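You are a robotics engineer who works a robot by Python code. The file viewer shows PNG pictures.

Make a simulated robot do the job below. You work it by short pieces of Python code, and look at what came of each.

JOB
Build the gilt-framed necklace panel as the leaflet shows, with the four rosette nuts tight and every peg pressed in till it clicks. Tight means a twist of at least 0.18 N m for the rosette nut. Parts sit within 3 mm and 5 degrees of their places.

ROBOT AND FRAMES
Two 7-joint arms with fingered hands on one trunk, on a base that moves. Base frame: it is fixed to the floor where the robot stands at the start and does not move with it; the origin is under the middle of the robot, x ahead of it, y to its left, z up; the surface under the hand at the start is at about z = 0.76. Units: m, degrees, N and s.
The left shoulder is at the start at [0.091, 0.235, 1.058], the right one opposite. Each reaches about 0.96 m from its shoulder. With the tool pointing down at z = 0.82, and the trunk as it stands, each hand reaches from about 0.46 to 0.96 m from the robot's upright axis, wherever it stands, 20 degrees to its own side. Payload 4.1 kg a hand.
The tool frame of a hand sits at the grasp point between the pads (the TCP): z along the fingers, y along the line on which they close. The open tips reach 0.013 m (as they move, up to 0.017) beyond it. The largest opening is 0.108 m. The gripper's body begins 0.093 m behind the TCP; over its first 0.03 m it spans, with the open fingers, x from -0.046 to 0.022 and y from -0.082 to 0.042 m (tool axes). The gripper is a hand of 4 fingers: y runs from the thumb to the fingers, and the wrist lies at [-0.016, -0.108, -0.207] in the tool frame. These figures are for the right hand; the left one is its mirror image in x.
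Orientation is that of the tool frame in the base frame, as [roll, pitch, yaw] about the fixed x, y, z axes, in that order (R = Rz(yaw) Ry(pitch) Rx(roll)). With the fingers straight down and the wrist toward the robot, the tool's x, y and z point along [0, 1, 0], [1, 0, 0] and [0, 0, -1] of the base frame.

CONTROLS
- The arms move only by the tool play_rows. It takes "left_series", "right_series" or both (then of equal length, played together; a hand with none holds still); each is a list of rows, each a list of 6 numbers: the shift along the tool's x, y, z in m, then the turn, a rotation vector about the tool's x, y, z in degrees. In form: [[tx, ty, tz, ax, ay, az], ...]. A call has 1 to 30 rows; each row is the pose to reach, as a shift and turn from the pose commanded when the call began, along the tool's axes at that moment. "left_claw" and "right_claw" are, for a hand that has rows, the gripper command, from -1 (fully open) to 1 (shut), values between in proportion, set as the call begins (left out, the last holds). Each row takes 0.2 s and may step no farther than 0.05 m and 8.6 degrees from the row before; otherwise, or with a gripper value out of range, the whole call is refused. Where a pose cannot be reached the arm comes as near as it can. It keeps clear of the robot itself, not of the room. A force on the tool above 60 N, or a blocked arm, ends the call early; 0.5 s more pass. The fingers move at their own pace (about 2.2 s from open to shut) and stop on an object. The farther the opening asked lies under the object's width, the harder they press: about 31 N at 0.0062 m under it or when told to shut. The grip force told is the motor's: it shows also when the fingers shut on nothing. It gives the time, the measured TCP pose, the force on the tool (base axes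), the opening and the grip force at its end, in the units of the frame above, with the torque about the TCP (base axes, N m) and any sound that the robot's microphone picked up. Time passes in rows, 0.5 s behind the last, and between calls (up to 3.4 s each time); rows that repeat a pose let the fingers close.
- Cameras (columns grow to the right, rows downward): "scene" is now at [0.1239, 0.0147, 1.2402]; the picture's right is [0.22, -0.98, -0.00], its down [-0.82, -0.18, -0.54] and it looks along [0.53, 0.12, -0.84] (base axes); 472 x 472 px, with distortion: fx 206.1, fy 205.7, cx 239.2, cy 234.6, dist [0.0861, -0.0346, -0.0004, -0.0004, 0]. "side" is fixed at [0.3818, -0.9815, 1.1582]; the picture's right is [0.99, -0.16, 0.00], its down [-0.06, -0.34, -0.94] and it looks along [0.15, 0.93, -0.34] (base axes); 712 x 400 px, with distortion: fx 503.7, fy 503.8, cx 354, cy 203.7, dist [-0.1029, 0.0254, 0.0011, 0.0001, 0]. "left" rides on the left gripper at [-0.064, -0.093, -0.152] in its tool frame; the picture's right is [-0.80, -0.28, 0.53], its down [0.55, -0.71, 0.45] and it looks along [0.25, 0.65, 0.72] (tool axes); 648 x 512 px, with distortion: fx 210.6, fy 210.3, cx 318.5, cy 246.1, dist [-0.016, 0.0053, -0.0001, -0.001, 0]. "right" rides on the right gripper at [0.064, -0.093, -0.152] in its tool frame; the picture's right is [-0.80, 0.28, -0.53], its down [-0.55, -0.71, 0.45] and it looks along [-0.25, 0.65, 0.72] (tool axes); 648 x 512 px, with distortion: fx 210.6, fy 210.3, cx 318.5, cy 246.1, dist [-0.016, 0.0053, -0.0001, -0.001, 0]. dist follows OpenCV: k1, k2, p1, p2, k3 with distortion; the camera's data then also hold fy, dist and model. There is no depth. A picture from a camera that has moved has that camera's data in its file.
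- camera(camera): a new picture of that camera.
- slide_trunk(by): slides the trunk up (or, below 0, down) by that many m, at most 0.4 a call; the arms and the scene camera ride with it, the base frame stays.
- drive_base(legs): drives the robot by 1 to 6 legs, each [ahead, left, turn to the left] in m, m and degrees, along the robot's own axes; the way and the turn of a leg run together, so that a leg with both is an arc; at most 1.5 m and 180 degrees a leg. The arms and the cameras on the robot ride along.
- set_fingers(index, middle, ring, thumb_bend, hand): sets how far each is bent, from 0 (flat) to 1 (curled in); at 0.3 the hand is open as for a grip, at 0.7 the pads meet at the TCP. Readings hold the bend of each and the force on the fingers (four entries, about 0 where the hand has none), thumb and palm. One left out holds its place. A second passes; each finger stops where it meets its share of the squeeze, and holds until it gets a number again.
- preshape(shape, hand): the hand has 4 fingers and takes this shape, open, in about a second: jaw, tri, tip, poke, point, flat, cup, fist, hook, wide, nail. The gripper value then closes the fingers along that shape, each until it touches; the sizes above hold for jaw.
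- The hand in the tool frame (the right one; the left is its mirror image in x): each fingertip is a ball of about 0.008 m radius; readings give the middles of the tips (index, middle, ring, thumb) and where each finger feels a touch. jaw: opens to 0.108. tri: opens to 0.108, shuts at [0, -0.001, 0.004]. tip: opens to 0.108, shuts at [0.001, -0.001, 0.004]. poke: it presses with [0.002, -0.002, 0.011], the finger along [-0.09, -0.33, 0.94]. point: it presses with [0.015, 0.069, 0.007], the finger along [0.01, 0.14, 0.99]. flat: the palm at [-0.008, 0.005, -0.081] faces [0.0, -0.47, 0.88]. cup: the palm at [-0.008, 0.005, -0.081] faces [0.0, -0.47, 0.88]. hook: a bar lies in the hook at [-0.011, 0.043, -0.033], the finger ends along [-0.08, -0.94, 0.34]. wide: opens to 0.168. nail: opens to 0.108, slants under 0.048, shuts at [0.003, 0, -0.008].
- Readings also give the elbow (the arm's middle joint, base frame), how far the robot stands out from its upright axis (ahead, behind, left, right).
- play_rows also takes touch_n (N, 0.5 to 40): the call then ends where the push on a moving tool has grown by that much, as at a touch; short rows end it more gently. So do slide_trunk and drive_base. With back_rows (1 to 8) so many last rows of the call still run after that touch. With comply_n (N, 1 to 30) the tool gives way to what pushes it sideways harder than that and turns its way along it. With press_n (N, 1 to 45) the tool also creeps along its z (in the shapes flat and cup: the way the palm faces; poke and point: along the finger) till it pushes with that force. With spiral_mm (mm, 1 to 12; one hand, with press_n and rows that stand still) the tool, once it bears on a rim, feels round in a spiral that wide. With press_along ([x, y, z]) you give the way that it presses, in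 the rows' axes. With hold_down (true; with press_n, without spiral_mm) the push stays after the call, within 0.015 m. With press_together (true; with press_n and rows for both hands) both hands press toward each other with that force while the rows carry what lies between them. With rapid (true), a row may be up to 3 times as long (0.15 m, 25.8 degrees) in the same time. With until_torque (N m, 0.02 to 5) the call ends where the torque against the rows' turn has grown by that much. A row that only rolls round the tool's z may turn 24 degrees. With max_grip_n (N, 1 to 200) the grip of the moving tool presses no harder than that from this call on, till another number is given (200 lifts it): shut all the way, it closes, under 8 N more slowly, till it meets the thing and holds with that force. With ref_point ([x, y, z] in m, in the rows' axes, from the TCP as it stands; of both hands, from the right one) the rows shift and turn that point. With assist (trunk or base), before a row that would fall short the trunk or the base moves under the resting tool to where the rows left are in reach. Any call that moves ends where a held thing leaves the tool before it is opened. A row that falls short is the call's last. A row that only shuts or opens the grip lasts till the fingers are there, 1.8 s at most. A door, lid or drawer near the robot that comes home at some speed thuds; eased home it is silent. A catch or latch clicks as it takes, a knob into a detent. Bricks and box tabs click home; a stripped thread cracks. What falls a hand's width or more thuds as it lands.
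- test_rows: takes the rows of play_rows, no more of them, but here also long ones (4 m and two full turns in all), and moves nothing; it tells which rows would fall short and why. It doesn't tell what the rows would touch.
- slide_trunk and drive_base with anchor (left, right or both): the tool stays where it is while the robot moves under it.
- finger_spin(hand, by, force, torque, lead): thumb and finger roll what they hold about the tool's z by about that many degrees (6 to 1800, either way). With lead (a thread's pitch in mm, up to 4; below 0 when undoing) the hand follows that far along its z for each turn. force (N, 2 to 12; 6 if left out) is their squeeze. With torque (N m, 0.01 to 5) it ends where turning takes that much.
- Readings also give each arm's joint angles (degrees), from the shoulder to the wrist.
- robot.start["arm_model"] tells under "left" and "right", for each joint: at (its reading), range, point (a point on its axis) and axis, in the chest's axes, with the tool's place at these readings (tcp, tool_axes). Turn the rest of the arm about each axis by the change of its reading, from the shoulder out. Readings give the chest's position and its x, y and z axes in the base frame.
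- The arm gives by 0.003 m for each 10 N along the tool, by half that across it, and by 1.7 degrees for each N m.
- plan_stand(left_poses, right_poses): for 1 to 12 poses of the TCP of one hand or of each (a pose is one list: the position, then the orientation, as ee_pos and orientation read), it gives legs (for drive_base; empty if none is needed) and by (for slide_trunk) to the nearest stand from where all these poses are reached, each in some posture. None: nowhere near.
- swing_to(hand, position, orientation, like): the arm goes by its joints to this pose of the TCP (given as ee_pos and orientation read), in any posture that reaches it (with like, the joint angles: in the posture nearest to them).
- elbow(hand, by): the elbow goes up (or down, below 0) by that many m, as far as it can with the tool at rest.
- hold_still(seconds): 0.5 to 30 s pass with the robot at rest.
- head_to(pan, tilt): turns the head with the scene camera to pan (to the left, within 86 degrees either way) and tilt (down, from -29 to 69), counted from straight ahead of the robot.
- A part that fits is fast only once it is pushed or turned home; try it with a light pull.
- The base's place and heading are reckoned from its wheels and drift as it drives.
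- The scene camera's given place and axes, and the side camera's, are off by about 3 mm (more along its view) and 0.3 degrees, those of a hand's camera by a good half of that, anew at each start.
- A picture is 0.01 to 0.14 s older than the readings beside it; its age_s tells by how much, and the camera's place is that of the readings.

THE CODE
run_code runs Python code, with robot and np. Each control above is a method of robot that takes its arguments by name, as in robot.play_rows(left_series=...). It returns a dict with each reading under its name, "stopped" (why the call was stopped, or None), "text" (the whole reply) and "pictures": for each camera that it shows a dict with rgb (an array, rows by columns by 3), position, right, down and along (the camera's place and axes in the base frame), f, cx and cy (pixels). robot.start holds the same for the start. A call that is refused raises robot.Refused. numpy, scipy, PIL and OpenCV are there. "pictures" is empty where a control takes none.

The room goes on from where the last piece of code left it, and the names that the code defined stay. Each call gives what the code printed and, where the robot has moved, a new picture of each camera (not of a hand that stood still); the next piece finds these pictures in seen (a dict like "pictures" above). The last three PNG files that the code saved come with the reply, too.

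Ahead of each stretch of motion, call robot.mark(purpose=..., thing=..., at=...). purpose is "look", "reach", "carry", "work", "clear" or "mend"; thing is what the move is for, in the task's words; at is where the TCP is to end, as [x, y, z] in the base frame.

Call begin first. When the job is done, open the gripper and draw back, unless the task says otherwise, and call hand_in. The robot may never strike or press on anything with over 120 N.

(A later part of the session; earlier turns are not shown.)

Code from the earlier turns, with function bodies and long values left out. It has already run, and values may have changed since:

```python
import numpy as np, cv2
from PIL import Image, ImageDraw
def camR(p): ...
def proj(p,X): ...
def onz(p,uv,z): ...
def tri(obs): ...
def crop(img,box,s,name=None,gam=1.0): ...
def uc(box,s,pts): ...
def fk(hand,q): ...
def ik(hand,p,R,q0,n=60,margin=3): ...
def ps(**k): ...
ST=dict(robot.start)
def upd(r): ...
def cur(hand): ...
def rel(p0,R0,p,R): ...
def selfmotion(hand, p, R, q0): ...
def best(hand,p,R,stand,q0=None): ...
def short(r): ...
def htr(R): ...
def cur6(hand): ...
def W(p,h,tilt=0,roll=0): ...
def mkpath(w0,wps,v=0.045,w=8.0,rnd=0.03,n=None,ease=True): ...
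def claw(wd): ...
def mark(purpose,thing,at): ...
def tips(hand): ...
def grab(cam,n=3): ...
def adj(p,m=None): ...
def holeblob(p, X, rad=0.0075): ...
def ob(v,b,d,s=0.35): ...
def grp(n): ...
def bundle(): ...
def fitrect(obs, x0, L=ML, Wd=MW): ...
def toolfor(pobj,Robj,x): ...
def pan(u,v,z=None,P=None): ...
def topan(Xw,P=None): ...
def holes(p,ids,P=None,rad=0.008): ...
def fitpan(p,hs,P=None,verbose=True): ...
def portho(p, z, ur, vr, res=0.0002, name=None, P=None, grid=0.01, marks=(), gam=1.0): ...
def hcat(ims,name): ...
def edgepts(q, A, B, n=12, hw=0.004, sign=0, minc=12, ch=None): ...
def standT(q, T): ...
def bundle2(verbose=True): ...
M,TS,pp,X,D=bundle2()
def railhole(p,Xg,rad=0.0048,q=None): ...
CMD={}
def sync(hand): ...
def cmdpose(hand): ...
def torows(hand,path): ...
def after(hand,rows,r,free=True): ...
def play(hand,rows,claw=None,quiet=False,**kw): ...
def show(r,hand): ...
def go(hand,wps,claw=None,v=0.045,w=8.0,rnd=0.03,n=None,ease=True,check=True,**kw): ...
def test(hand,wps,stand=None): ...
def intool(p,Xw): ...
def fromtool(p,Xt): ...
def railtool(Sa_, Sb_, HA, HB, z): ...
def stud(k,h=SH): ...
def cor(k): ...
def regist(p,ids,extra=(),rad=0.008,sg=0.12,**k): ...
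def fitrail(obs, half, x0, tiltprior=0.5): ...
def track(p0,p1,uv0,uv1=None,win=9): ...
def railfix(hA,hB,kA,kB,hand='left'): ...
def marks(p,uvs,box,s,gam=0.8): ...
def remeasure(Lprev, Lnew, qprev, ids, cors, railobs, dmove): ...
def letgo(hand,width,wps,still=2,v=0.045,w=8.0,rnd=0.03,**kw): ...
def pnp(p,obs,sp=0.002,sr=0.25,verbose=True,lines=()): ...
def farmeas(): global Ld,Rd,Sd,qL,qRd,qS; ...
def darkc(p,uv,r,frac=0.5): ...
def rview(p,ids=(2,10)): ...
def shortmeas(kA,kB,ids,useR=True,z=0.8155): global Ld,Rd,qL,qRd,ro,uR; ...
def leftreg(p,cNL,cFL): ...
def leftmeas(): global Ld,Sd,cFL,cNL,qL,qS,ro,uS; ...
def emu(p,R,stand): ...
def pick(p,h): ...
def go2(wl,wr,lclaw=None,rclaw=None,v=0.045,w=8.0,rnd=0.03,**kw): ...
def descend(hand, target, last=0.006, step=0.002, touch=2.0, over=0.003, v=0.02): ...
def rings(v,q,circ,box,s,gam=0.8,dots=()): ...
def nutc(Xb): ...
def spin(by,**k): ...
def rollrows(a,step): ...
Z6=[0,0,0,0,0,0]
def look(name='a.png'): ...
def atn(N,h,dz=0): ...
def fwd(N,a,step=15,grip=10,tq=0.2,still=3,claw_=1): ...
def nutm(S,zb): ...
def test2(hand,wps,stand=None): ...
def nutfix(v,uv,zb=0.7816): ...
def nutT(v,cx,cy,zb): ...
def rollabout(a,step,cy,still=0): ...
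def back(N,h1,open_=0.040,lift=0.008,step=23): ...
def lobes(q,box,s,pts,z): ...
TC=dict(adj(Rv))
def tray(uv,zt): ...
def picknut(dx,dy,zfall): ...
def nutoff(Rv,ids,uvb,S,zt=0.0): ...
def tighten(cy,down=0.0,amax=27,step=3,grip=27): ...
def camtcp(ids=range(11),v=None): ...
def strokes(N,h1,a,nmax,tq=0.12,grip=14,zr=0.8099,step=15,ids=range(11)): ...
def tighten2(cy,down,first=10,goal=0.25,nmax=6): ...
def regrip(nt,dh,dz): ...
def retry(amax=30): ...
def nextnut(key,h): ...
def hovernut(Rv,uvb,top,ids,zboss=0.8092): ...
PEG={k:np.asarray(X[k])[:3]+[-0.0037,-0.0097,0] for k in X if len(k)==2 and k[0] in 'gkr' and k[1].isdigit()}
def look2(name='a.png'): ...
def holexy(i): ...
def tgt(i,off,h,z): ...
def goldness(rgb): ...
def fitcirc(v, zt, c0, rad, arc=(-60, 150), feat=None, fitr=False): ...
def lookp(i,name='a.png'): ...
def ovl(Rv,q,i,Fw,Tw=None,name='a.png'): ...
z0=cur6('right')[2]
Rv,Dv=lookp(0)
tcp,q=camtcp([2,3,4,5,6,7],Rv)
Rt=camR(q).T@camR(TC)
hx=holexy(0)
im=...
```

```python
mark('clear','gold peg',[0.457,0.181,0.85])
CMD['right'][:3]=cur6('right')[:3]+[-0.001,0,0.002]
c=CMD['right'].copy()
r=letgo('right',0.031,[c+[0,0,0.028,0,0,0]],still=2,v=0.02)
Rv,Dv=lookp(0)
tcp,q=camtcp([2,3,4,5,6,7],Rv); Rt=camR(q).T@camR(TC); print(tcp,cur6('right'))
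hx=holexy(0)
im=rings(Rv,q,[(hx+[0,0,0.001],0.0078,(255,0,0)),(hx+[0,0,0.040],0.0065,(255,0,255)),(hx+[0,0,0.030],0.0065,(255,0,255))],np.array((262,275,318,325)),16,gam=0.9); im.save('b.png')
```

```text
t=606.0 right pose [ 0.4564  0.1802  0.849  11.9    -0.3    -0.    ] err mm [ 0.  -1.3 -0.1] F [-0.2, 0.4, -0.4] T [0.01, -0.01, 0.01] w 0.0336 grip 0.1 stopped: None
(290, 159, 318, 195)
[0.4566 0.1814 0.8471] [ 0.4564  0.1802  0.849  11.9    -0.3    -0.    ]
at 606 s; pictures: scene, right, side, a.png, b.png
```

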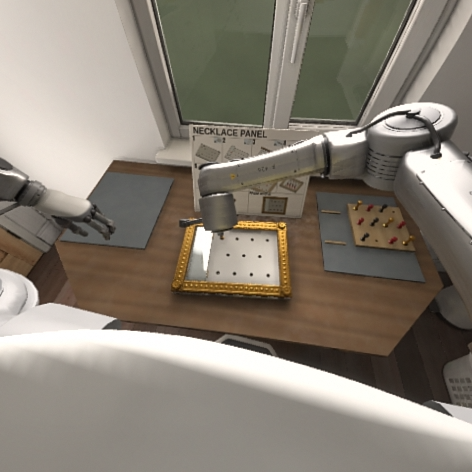

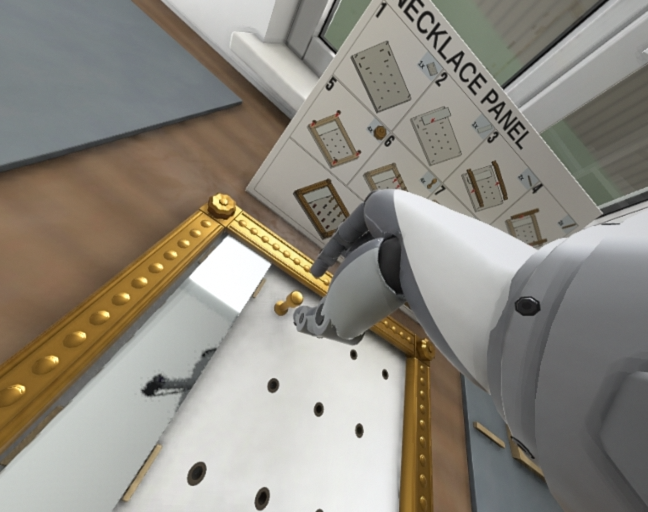

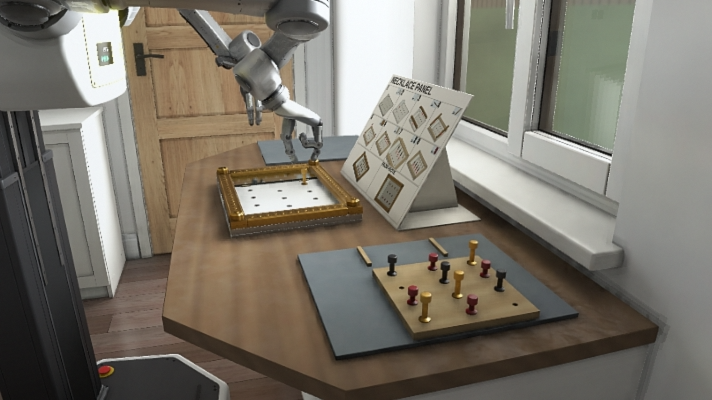

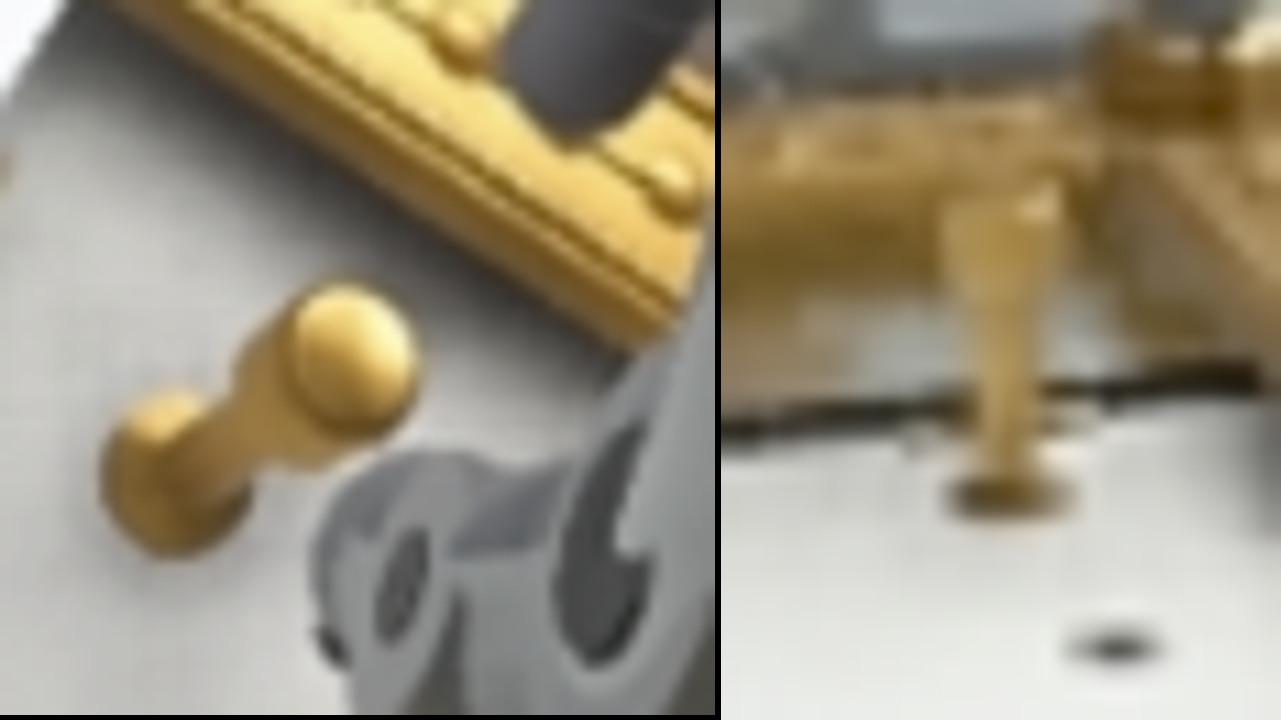

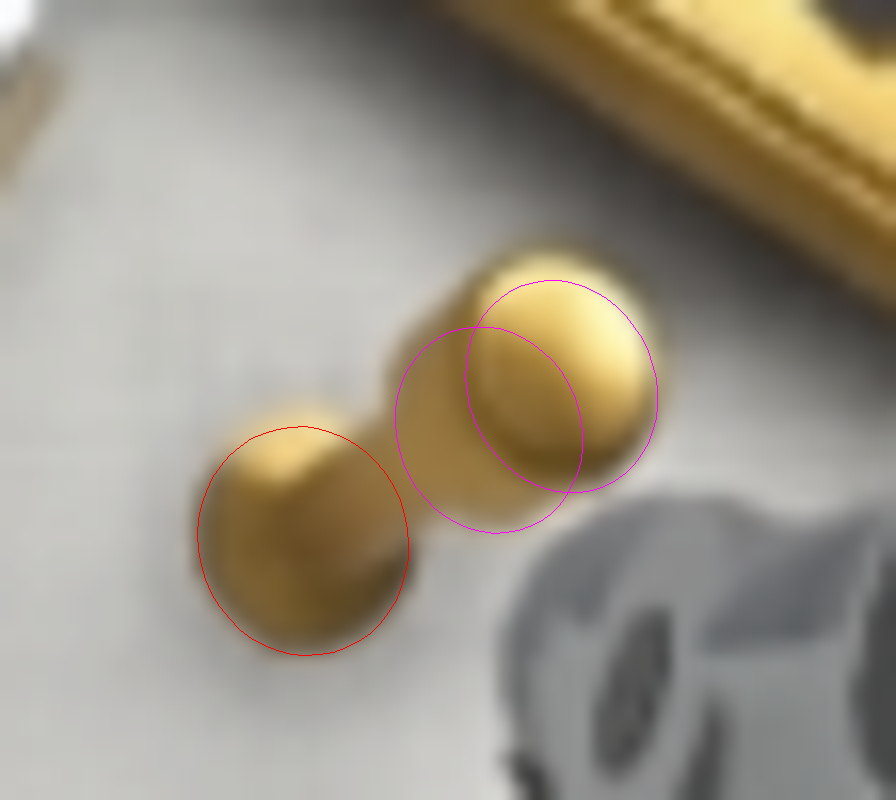

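```python
def topeg(name,h=0,dz=0.0,corr=(0.002,0.002),via=None):
    p=PEG[name].copy(); p[:2]+=corr; p[2]+=-0.001+dz
    col={'g':'gold','k':'black','r':'red'}[name[0]]
    mark('reach',col+' peg',[float(x) for x in np.round(p,3)])
    c=CMD['right']
    wps=via if via is not None else [W((c[0]+0.005,c[1]-0.04,0.86),c[3]),W((0.53,-0.2,0.865),h+3)]
    r=go('right',wps+[W((p[0],p[1],0.86),h),W((p[0],p[1],p[2]+0.012),h),W(p,h)],v=0.048,rnd=0.02)
    return r
def look3(name='a.png'):
    Rv=grab('right',3); Dv=grab('side',3)
    uv=proj(adj(Dv),cur6('right')[:3]-[0,0,0.02]); b=(int(uv[0])-25,int(uv[1])-28,int(uv[0])+25,int(uv[1])+28)
    a=crop(Rv['rgb'],(270,255,340,325),10,gam=0.7); d=ImageDraw.Draw(a)
    c=(proj(TC,np.array([0.0022,-0.0005,-0.0045]))+0.5-[270,255])*10
    d.line([c[0]-8,c[1],c[0]+8,c[1]],fill=(0,255,255)); d.line([c[0],c[1]-8,c[0],c[1]+8],fill=(0,255,255))
    hcat([a,crop(Dv['rgb'],b,12.5,gam=0.8)],name); print('side box',b,'cross',c); return Rv,Dv,b
r=topeg('g3')
Rv,Dv,b=look3()
```

```text
t=610.3 right pose [ 0.5685 -0.4383  0.8175 -0.401   0.4    -0.3   ] err mm [-0.2 -1.2  0.5] F [0.0, -0.1, -0.5] T [0.0, 0.01, 0.01] w 0.0336 grip 0.1 stopped: None
side box (400, 282, 450, 338) cross [432.0735 326.6611]
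at 610 s; pictures: scene, right, side, a.png
```

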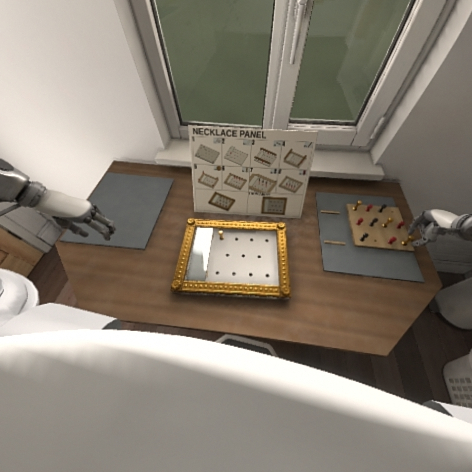

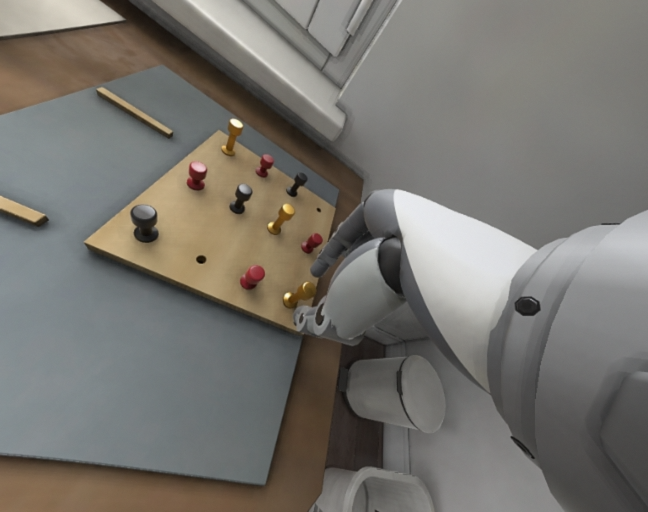

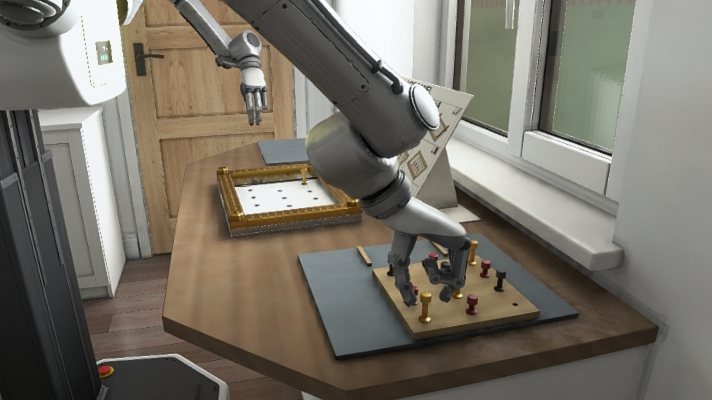

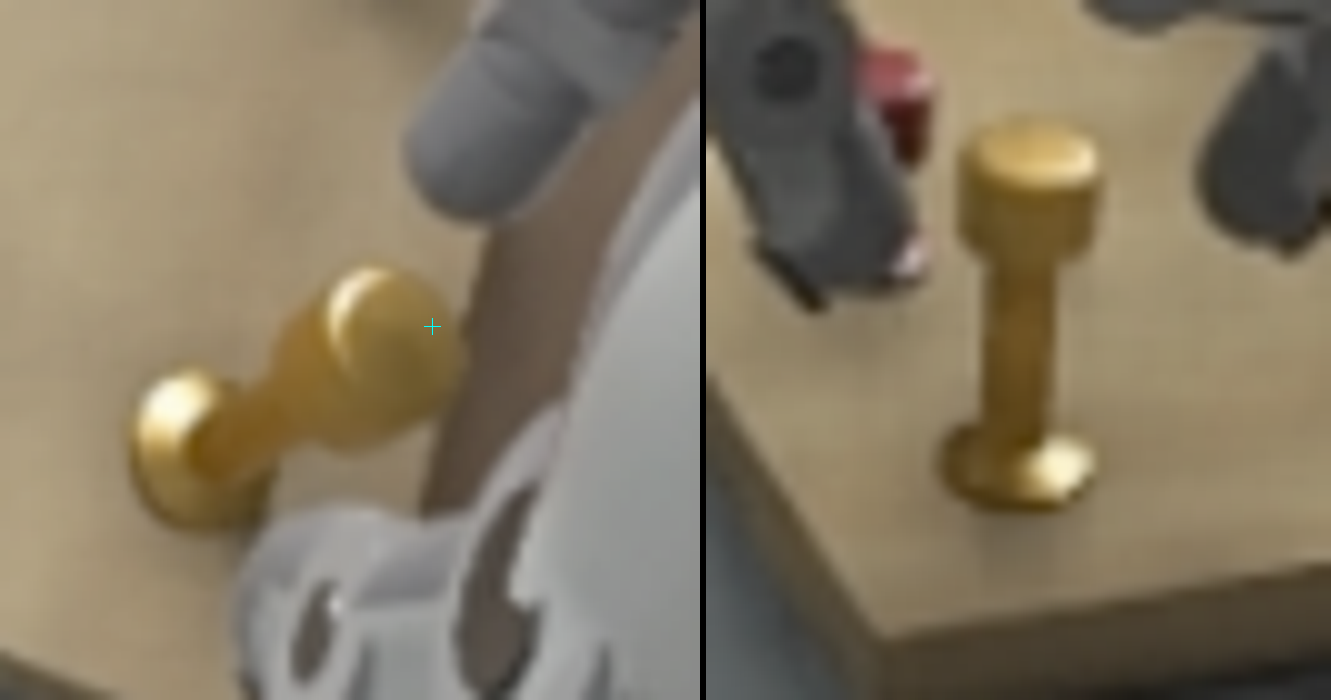

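```python
def pegoff(Rv,Dv,b,pr,ps):
    top=uc((270,255),10,pr); st=uc(b[:2],12.5,(ps[0]-706,ps[1]))
    T=tri([(adj(Rv),top),(adj(Dv),st)])
    Rt=camR(adj(Rv)).T@camR(TC); p0=adj(Rv)['position']-Rt@TC['position']
    t=Rt.T@(T[0]-p0); print('tri',T[0],T[1],'tool',t*1e3)
    for zt in (-0.0055,-0.0045,-0.0035): print('  ',tray(top,zt)*1e3)
    return t
pegoff(Rv,Dv,b,(393,338),(1030,155))
```

```text
tri [ 0.5668 -0.4357  0.8211] [array([ 0.88, -1.53]), array([-0.98,  0.59])] tool [ 4.0774 -0.4002 -2.2693]
   [ 5.5864 -4.0514 -5.5   ]
   [ 5.2014 -3.4605 -4.5   ]
   [ 4.8164 -2.8695 -3.5   ]
at 610 s; pictures: none, as the robot has not moved
```

```python
def pinch(dx,dy,dz=0.0,g=20):
    c=CMD['right'].copy()
    if max(abs(dx),abs(dy),abs(dz))>0.0008:
        play('right',torows('right',[c+[dx,dy,dz,0,0,0]]))
    r=play('right',[Z6],1.0,max_grip_n=g)
    print(ST['right_fingertips'])
    return r
r=pinch(-0.0018,0.0023)
Rv,Dv,b=look3()
```

```text
t=610.9 right pose [ 0.5648 -0.4372  0.8197 -0.401   0.4    -0.3   ] err mm [-2.1 -2.4  2.7] F [0.4, 0.1, 0.4] T [0.0, 0.02, -0.02] w 0.0336 grip 0.0 stopped: None
t=612.8 right pose [ 0.5651 -0.4368  0.8197 -0.401   0.4    -0.3   ] err mm [-1.8 -2.   2.7] F [0.5, -0.5, 0.2] T [0.03, 0.01, -0.01] w 0.0126 grip 20.6 stopped: None
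    {'right_mean force': [0.07, 0.09, -0.07], 'right_touch': [[0.0012, 0.0077, 0.0028], None, None, [-0.0007, -0.0074, 0.0038]]}
[[0.0008, 0.0118, 0.0038], [-0.0091, -0.0041, -0.0568], [-0.0268, -0.0077, -0.0645], [0.0004, -0.0111, 0.0025]]
side box (397, 281, 447, 337) cross [432.0735 326.6611]
at 613 s; pictures: scene, right, side, a.png
```

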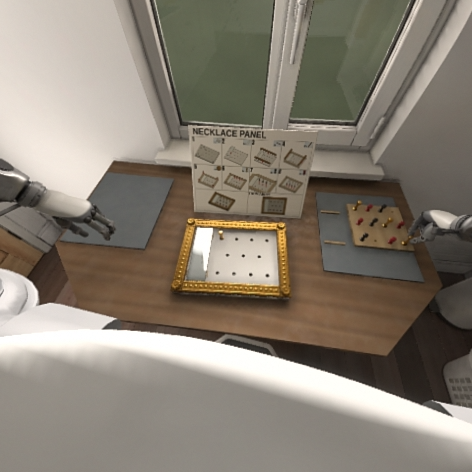

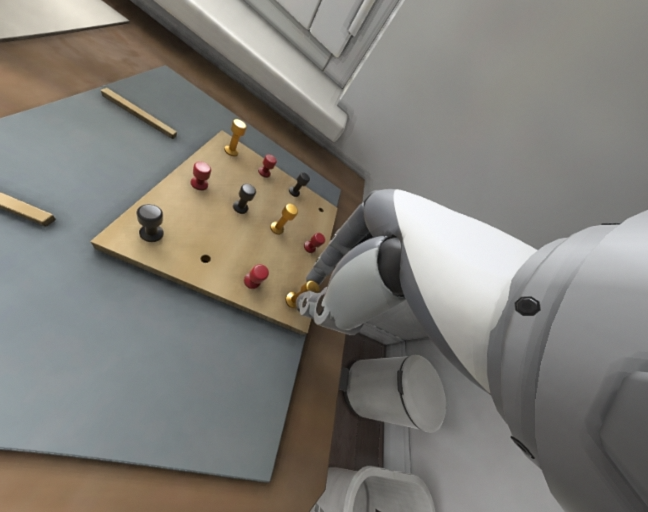

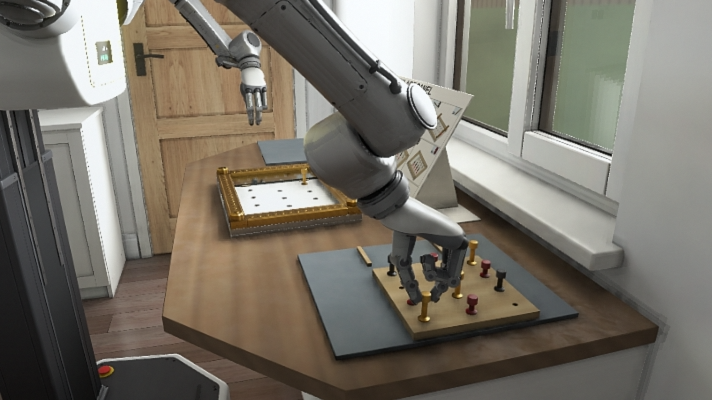

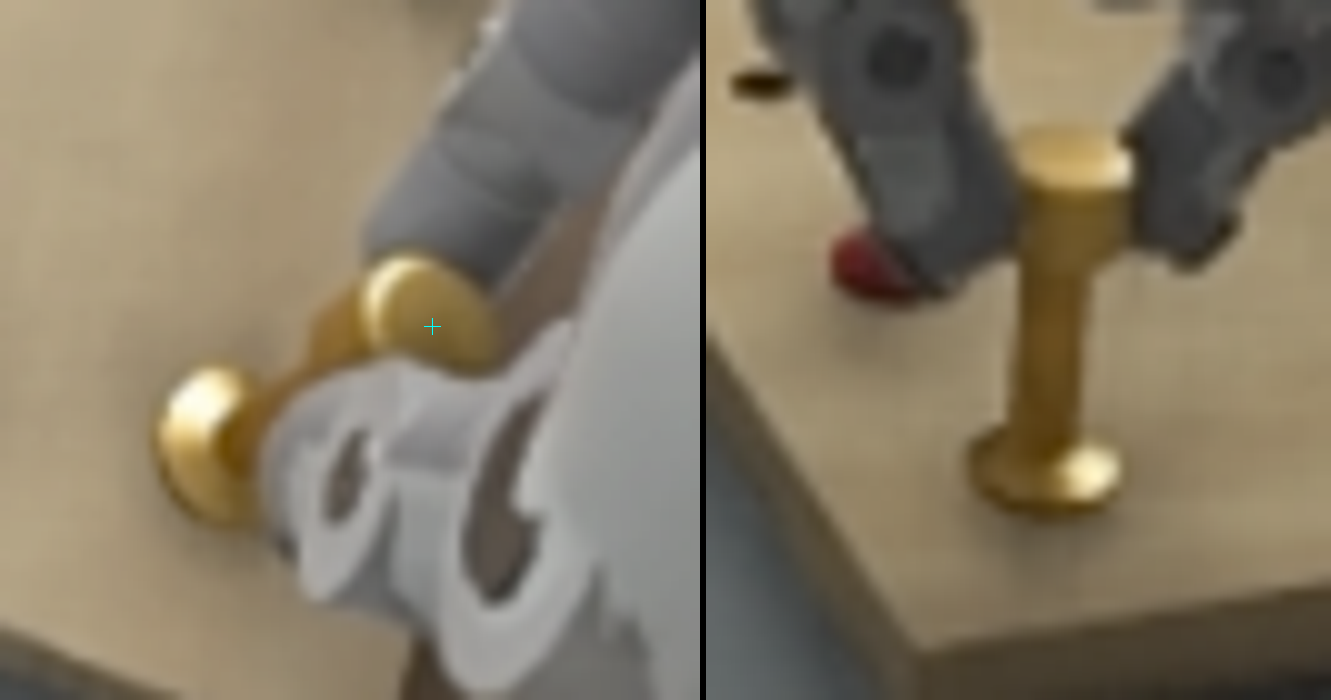

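```python
HZ={'g':0.830,'k':0.822,'r':0.8155}
FZ={'g':0.0355,'k':0.0275,'r':0.021}
def carry(name,i,H=12,corr=(0.0003,-0.0002),zc=0.878,mid=None):
    col={'g':'gold','k':'black','r':'red'}[name[0]]
    p=holexy(i).copy(); p[:2]+=corr; p[2]=HZ[name[0]]
    mark('carry',col+' peg',[float(x) for x in np.round(p,3)])
    c=CMD['right'].copy()
    # slow first 12 mm out of the holder, then flow on
    pre=[c+[0,0,z,0,0,0] for z in (0.004,0.012)]
    wps=[W((c[0],c[1],zc),c[3])]+(mid if mid is not None else [W((0.53,-0.18,zc),(c[3]+H)/2)])+[W((p[0],p[1],zc-0.008),H),W((p[0],p[1],p[2]+0.01),H),W(p,H)]
    path=np.array(pre+list(mkpath(pre[-1],wps,0.048,8.4,0.02)))
    for k in range(0,len(path),30):
        rows=torows('right',path[k:k+30]); t=robot.test_rows(right_series=rows)
        if 'every row is in reach' not in t['text']: raise RuntimeError(t['text'])
        r=play('right',rows)
        if r['stopped']: break
    print(len(path),'rows')
    return r
def measure(name,i,ids,c0=(0.002,-0.0015)):
    Rv=grab('right',3); Dv=grab('side',5)
    tcp,q=camtcp(ids,Rv); Rt=camR(q).T@camR(TC); hx=holexy(i); zt=FZ[name[0]]
    Fw=tcp+Rt@np.array([c0[0],c0[1],zt])
    circ=[(Fw,0.008,(255,0,0)),(hx,0.00575,(0,255,0)),(hx+[0,0,Fw[2]-hx[2]],0.008,(0,255,255))]
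    a=rings(Rv,q,circ,np.array((275,275,325,320)),16,gam=0.8)
    uv=proj(adj(Dv),hx+[0,0,0.02]); b=(int(uv[0])-14,int(uv[1])-18,int(uv[0])+14,int(uv[1])+18)
    hcat([a,crop(Dv['rgb'],b,20,gam=0.8)],'a.png')
    print('tcp',tcp,'reading',cur6('right')[:3],'flange-hole mm',(Fw-hx)*1e3)
    print('red centre',(proj(q,Fw)+0.5-[275,275])*16,'cyan centre',(proj(q,hx+[0,0,Fw[2]-hx[2]])+0.5-[275,275])*16,'hole',(proj(q,hx)+0.5-[275,275])*16)
    global M; M=dict(q=q,tcp=tcp,Rt=Rt,Fz=Fw[2],hx=hx,Rv=Rv,Dv=Dv,b=b)
def offs(px):
    X=onz(M['q'],uc((275,275),16,px),M['Fz']); print('flange-hole mm',(X-M['hx'])*1e3); return X-M['hx']
r=carry('g3',1)
measure('g3',1,[3,4,5,6,7,8])
```

```text
t=617.5 right pose [ 0.4646  0.1257  0.8301 11.6997  0.4    -0.1   ] err mm [ 0.5 -2.9  0.1] F [-0.2, 0.6, 0.1] T [-0.02, -0.01, -0.03] w 0.0126 grip 20.4 stopped: None
    {'right_touch': [[0.0002, 0.0079, 0.0029], None, None, [0.0003, -0.0063, 0.0033]]}
17 rows
tcp [0.4642 0.1261 0.8291] reading [0.4646 0.1257 0.8301] flange-hole mm [-1.5906 -1.0757 14.0333]
red centre [280.2233 413.8588] cyan centre [280.9766 383.4045] hole [186.7884 439.2404]
at 617 s; pictures: scene, right, side, a.png
```

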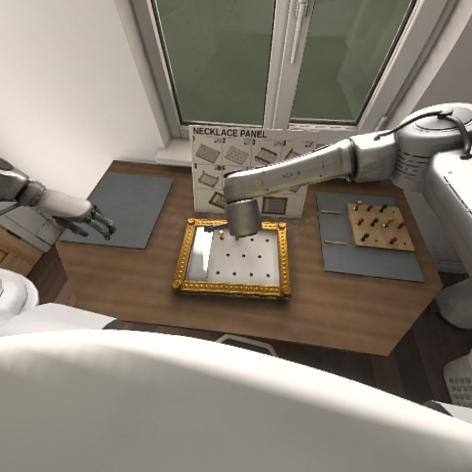

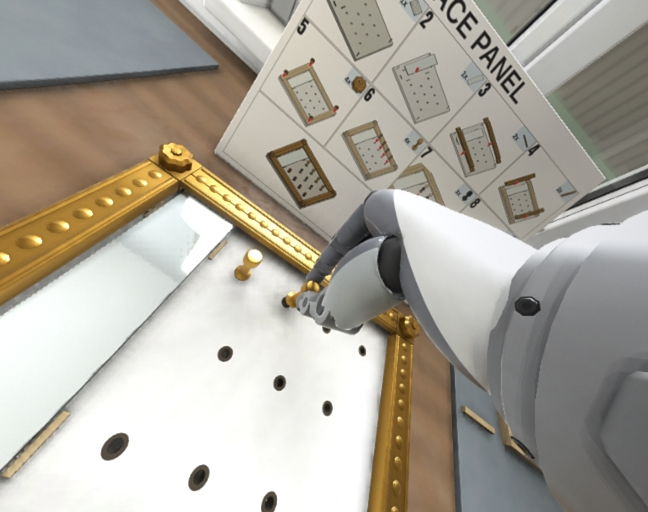

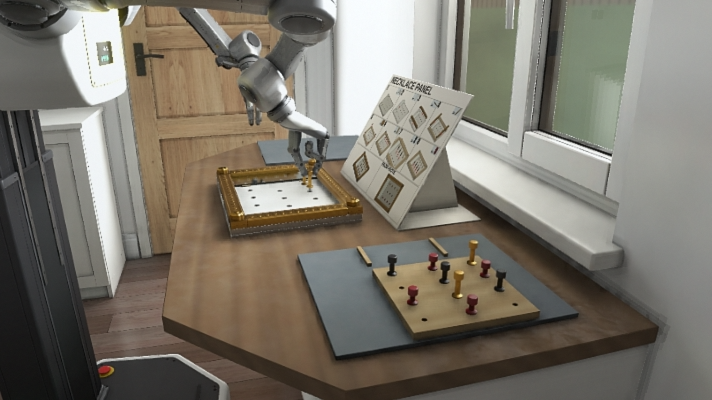

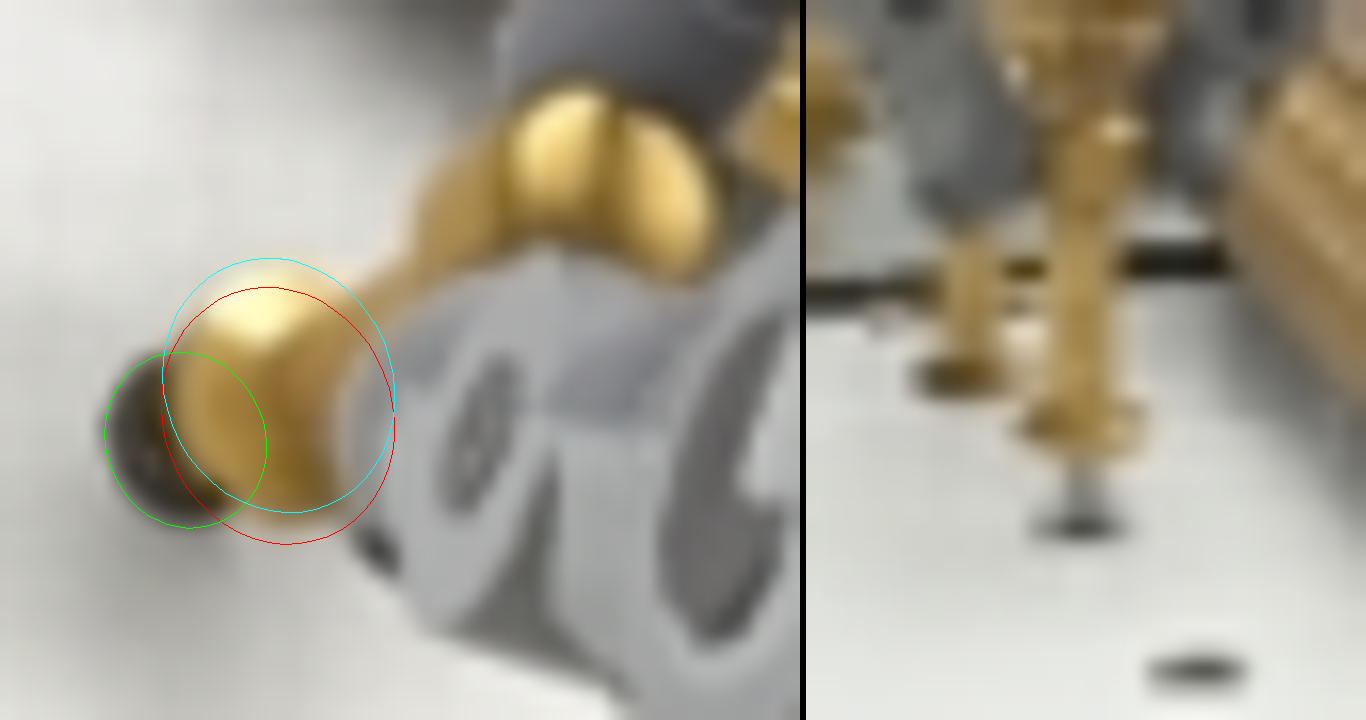

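```python
def lower(name,i,dx,dy,n=7):
    col={'g':'gold','k':'black','r':'red'}[name[0]]
    p=holexy(i).copy(); p[2]=HZ[name[0]]-0.0125
    mark('work',col+' peg',[float(x) for x in np.round(p,3)])
    c=CMD['right'].copy()
    rows=[c+[dx,dy,-z,0,0,0] for z in [0.0003]+[0.002*k for k in range(1,n+1)]]
    return play('right',torows('right',rows),touch_n=3)
r=lower('g3',1,-0.0003,0.0013)
measure('g3',1,[3,4,5,6,7,8],c0=(0.0022,-0.0003))
```

```text
t=619.1 right pose [ 0.463   0.127   0.8267 11.6996  0.5    -0.1   ] err mm [0. 0. 0.] F [0.2, -0.2, 0.7] T [0.02, 0.02, 0.04] w 0.0126 grip 20.2 stopped: stopped in row 6 (right hand): the force on the tool changed by as much as was asked; the commanded pose now lies on the row's line, as far along as the tool got
    {'right_touch': [[0.0005, 0.0081, 0.0026], None, None, [-0.0006, -0.0072, 0.001]]}
tcp [0.4642 0.1286 0.8243] reading [0.463  0.127  0.8267] flange-hole mm [-0.5599  1.7017  9.2002]
red centre [284.601  395.5663] cyan centre [309.354  406.5482] hole [245.7328 442.6286]
at 619 s; pictures: scene, right, side, a.png
```

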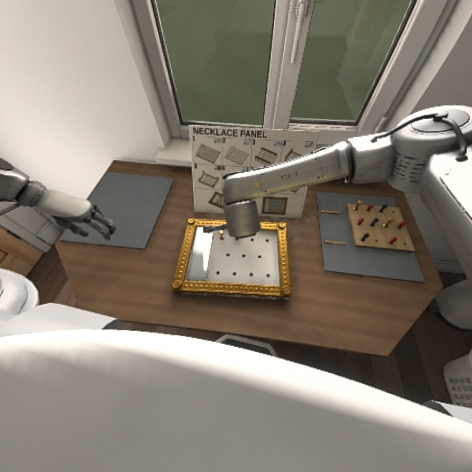

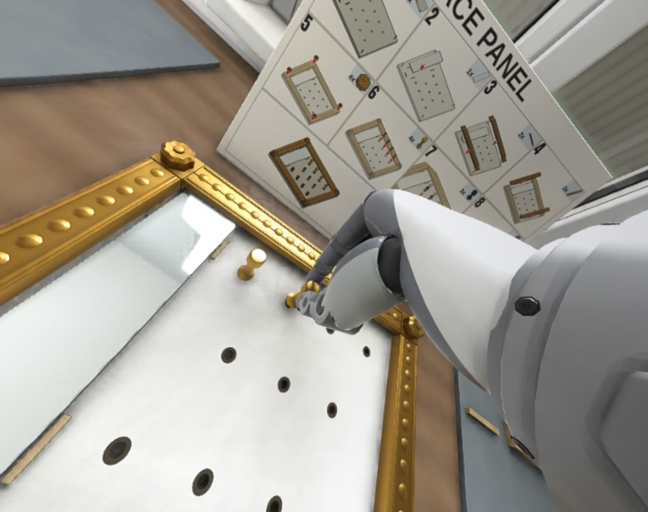

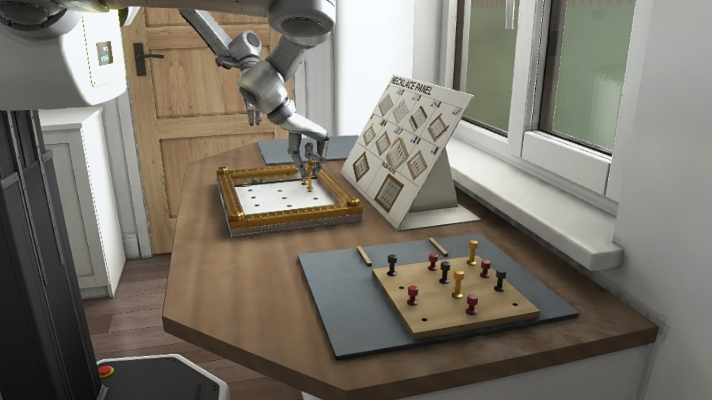

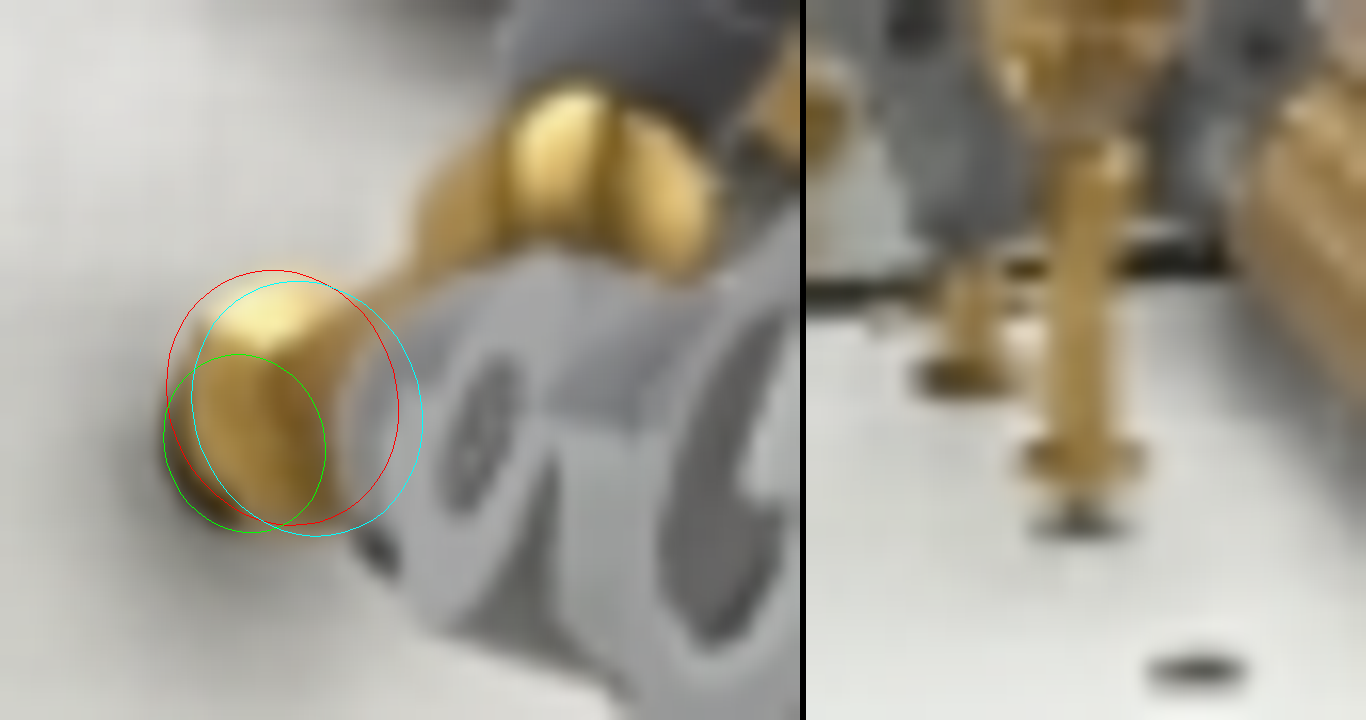

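```python
def presshome(n=15,pull=0.0065):
    r=play('right',[Z6]*6,press_n=n)
    heard=r.get('heard'); z0=cur6('right')[2]; print('heard:',heard,'z',z0)
    if not heard or 'snap' not in str(heard): return False
    F0=r['right_mean force'][2]
    d=0.0017+max(F0,0)/1800
    r=play('right',[[0,0,-d*0.6,0,0,0],[0,0,-d,0,0,0],[0,0,-d,0,0,0],[0,0,-d,0,0,0]])
    Fp=r['right_mean force'][2]; print('pull',Fp,'dz',cur6('right')[2]-z0)
    CMD['right'][:3]=cur6('right')[:3]+[-0.0005,0.001,0.0012]
    return Fp<-1.8
ok=presshome(); print(ok)
measure('g3',1,[3,4,5,6,7,8],c0=(0.0022,-0.0003))
```

```text
t=620.8 right pose [ 0.4639  0.1289  0.8187 11.7     0.3    -0.    ] err mm [0. 0. 0.] F [0.8, -1.4, 8.8] T [-0.01, -0.01, -0.01] w 0.0135 grip 20.3 stopped: None
    {'right_mean force': [0.05, 0.09, 8.89], 'right_touch': [[0.0009, 0.0077, 0.0027], None, None, [0.0001, -0.007, 0.002]], 'heard': 'snap'}
heard: snap z 0.8187
t=622.1 right pose [ 0.4652  0.1279  0.8195 11.6996  0.5    -0.1   ] err mm [ 1.3 -1.  -5.8] F [0.9, -0.8, -5.0] T [0.0, -0.01, -0.06] w 0.0132 grip 19.8 stopped: None
    {'right_mean force': [-0.12, 0.02, -4.31], 'right_touch': [[0.0012, 0.0082, 0.0034], None, None, [0.0004, -0.0065, 0.0017]]}
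pull -4.31 dz 0.0008000000000000229
True
tcp [0.4645 0.1284 0.8183] reading [0.4652 0.1279 0.8195] flange-hole mm [-0.1859  1.6323  3.2202]
red centre [284.601  395.5663] cyan centre [305.4234 410.3303] hole [282.7533 423.237 ]
at 622 s; pictures: scene, right, side, a.png
```

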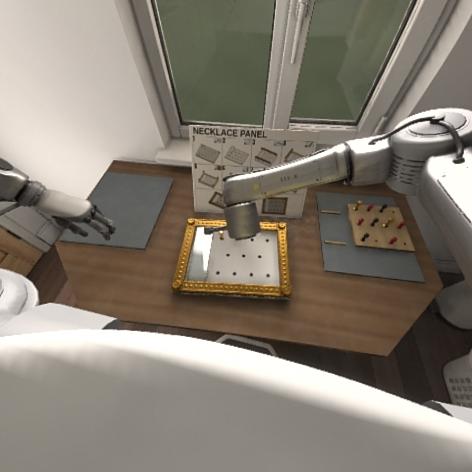

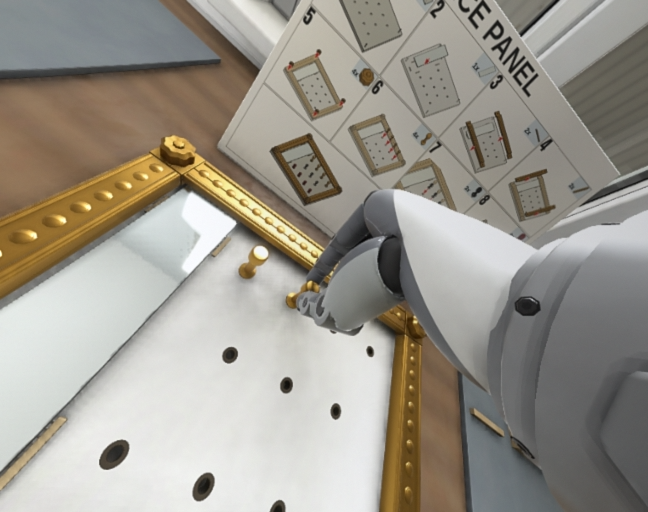

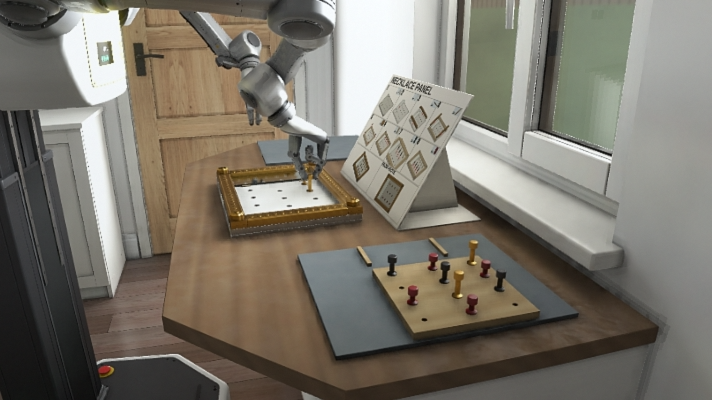

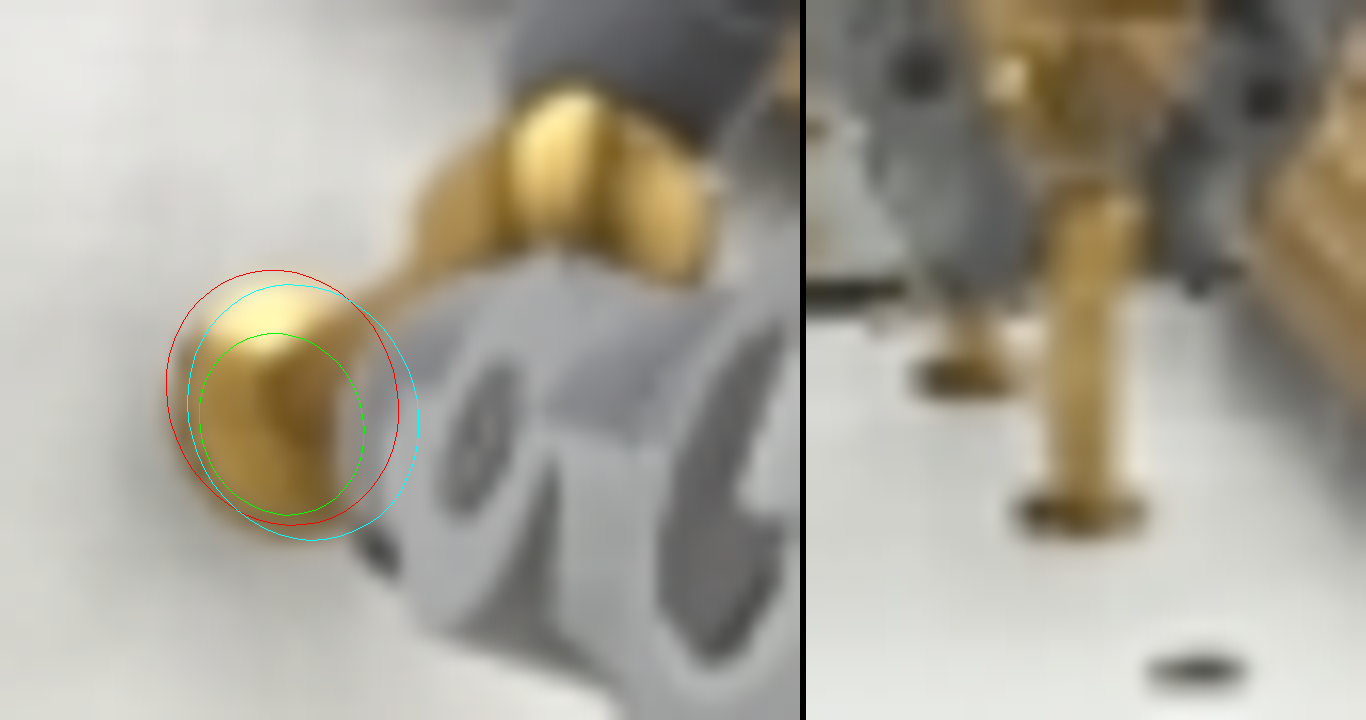

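```python
def nextpeg(prev,name,h=0,corr=(0.001,0.003),dz=0.0,width=0.031,zt=0.862,mid=None):
    col={'g':'gold','k':'black','r':'red'}
    c=CMD['right'].copy()
    p=PEG[name].copy(); p[:2]+=corr; p[2]+=-0.0015+dz
    mark('clear',col[prev[0]]+' peg',[float(x) for x in np.round([c[0],c[1],zt],3)])
    wps=[W((c[0],c[1],zt),c[3])]+(mid if mid is not None else [W((0.53,-0.19,zt+0.003),(c[3]+h)/2)])+[W((p[0],p[1],zt-0.004),h),W((p[0],p[1],p[2]+0.012),h),W(p,h)]
    path=np.array([c]*2+[c+[0,0,0.006,0,0,0]]+list(mkpath(c+[0,0,0.006,0,0,0],wps,0.048,8.4,0.02)))
    rows=torows('right',path); t=robot.test_rows(right_series=rows[:30])
    if len(rows)>30 or 'every row is in reach' not in t['text']: raise RuntimeError(str(len(rows))+t['text'])
    # let go and rise, then travel
    k=int(np.argmax(path[:,2]>zt-0.015))+1
    r=play('right',torows('right',path[:k]),claw(width))
    if r['stopped'] or ST['right_width']<0.02: raise RuntimeError('release')
    mark('reach',col[name[0]]+' peg',[float(x) for x in np.round(p,3)])
    return play('right',torows('right',path[k:]))
r=nextpeg('g3','g1')
Rv,Dv,b=look3()
```

```text
t=624.8 right pose [ 0.4641  0.1258  0.8523 11.7001 -0.1    -0.1   ] err mm [-1.  -1.1 -0.4] F [0.9, -0.3, -0.4] T [0.0, 0.02, 0.01] w 0.0295 grip 0.0 stopped: None
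t=628.0 right pose [ 0.634  -0.3859  0.8206  0.1997  0.1    -0.4   ] err mm [ 0.2 -2.4  4.1] F [-0.3, 0.2, -0.6] T [-0.03, -0.01, -0.03] w 0.0295 grip 0.1 stopped: None
side box (433, 257, 483, 313) cross [432.0735 326.6611]
at 628 s; pictures: scene, right, side, a.png
```

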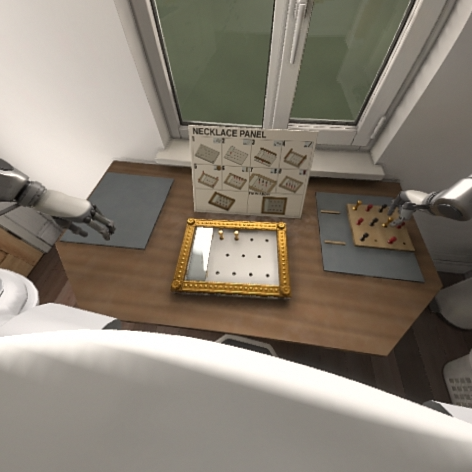

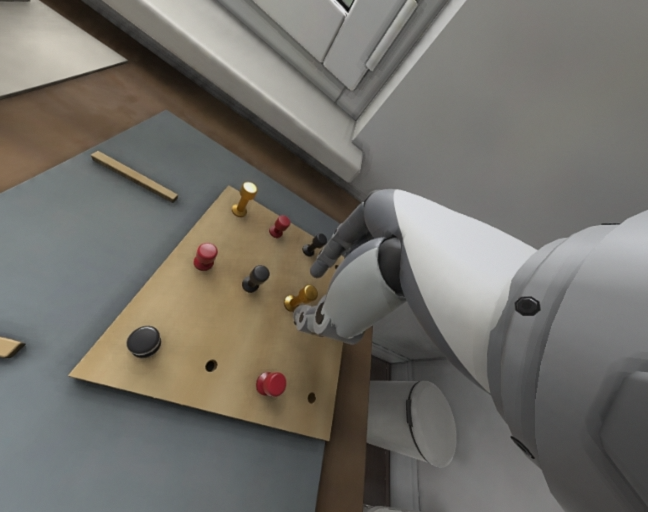

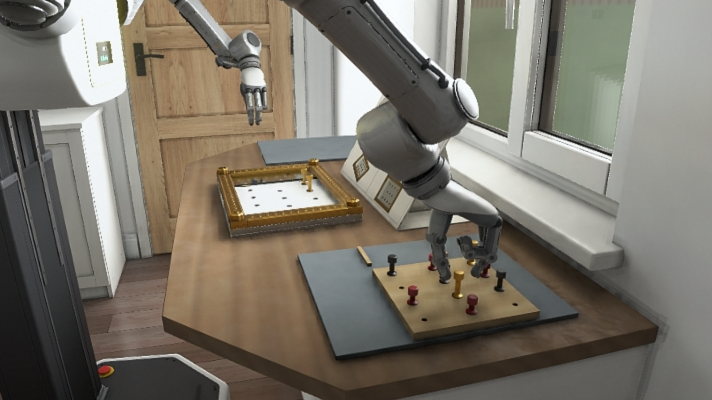

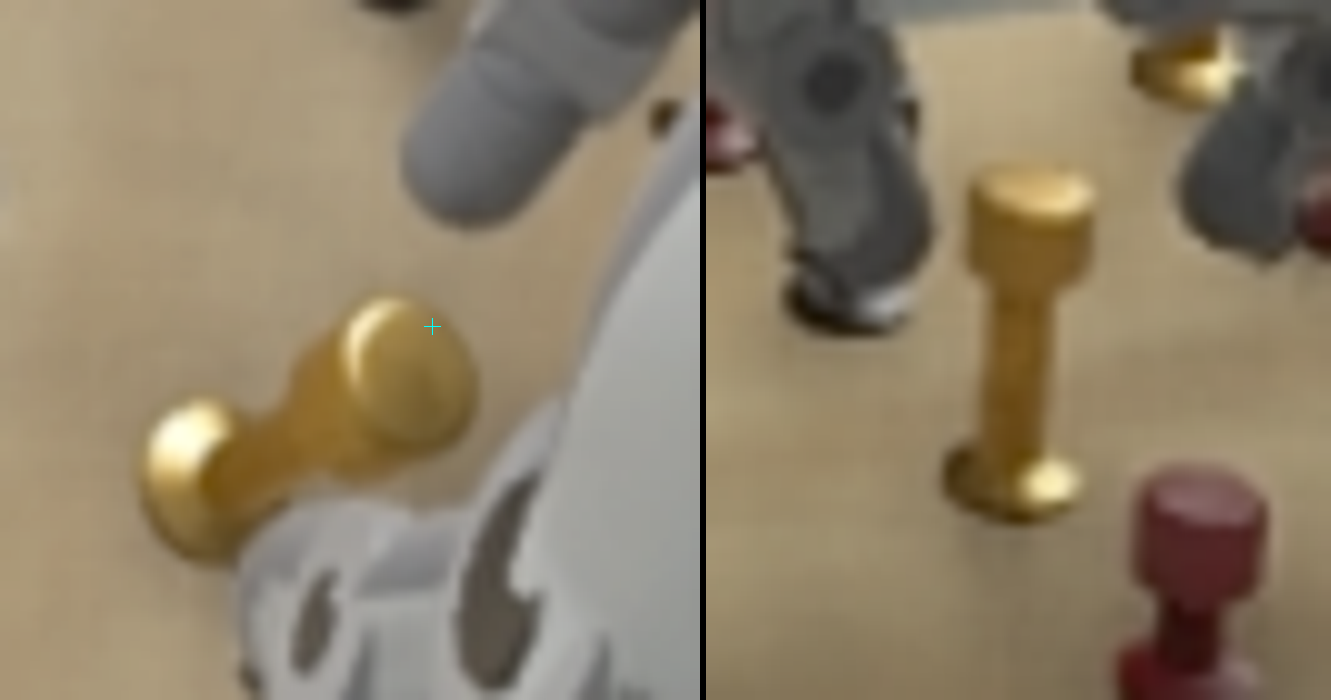

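```python
t=pegoff(Rv,Dv,b,(410,372),(1032,190))
top=uc((270,255),10,(410,372))
for zt in (-0.001,0,0.001): print(tray(top,zt)*1e3)
```

```text
tri [ 0.6327 -0.3836  0.821 ] [array([ 0.47, -0.67]), array([-0.43,  0.25])] tool [ 0.8417 -2.2308 -0.4223]
   [ 3.0769 -5.9743 -5.5   ]
   [ 2.6749 -5.3963 -4.5   ]
   [ 2.2729 -4.8183 -3.5   ]
[ 1.268  -3.3734 -1.    ]
[ 0.866  -2.7955  0.    ]
[ 0.464  -2.2175  1.    ]
at 628 s; pictures: none, as the robot has not moved
```

```python
r=pinch(-0.002,-0.001,-0.0028)
Rv,Dv,b=look3()
```

```text
t=629.5 right pose [ 0.6312 -0.3844  0.818   0.2     0.     -0.4   ] err mm [-0.6  0.1  4.3] F [-1.2, 0.2, 0.4] T [0.02, 0.0, 0.04] w 0.0295 grip 0.1 stopped: None
t=631.0 right pose [ 0.6318 -0.3855  0.8185  0.2     0.     -0.4   ] err mm [ 0.  -1.   4.8] F [-0.2, -0.5, 0.6] T [-0.02, -0.03, 0.01] w 0.0089 grip 20.3 stopped: None
    {'right_mean force': [0.19, -0.12, 0.22], 'right_touch': [[0.0018, 0.0052, 0.0041], None, None, [0.0002, -0.0102, 0.0031]]}
[[0.0027, 0.0091, 0.0045], [-0.0086, -0.0039, -0.0571], [-0.0265, -0.0074, -0.0646], [-0.0001, -0.0156, 0.0037]]
side box (431, 258, 481, 314) cross [432.0735 326.6611]
at 631 s; pictures: scene, right, side, a.png
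```

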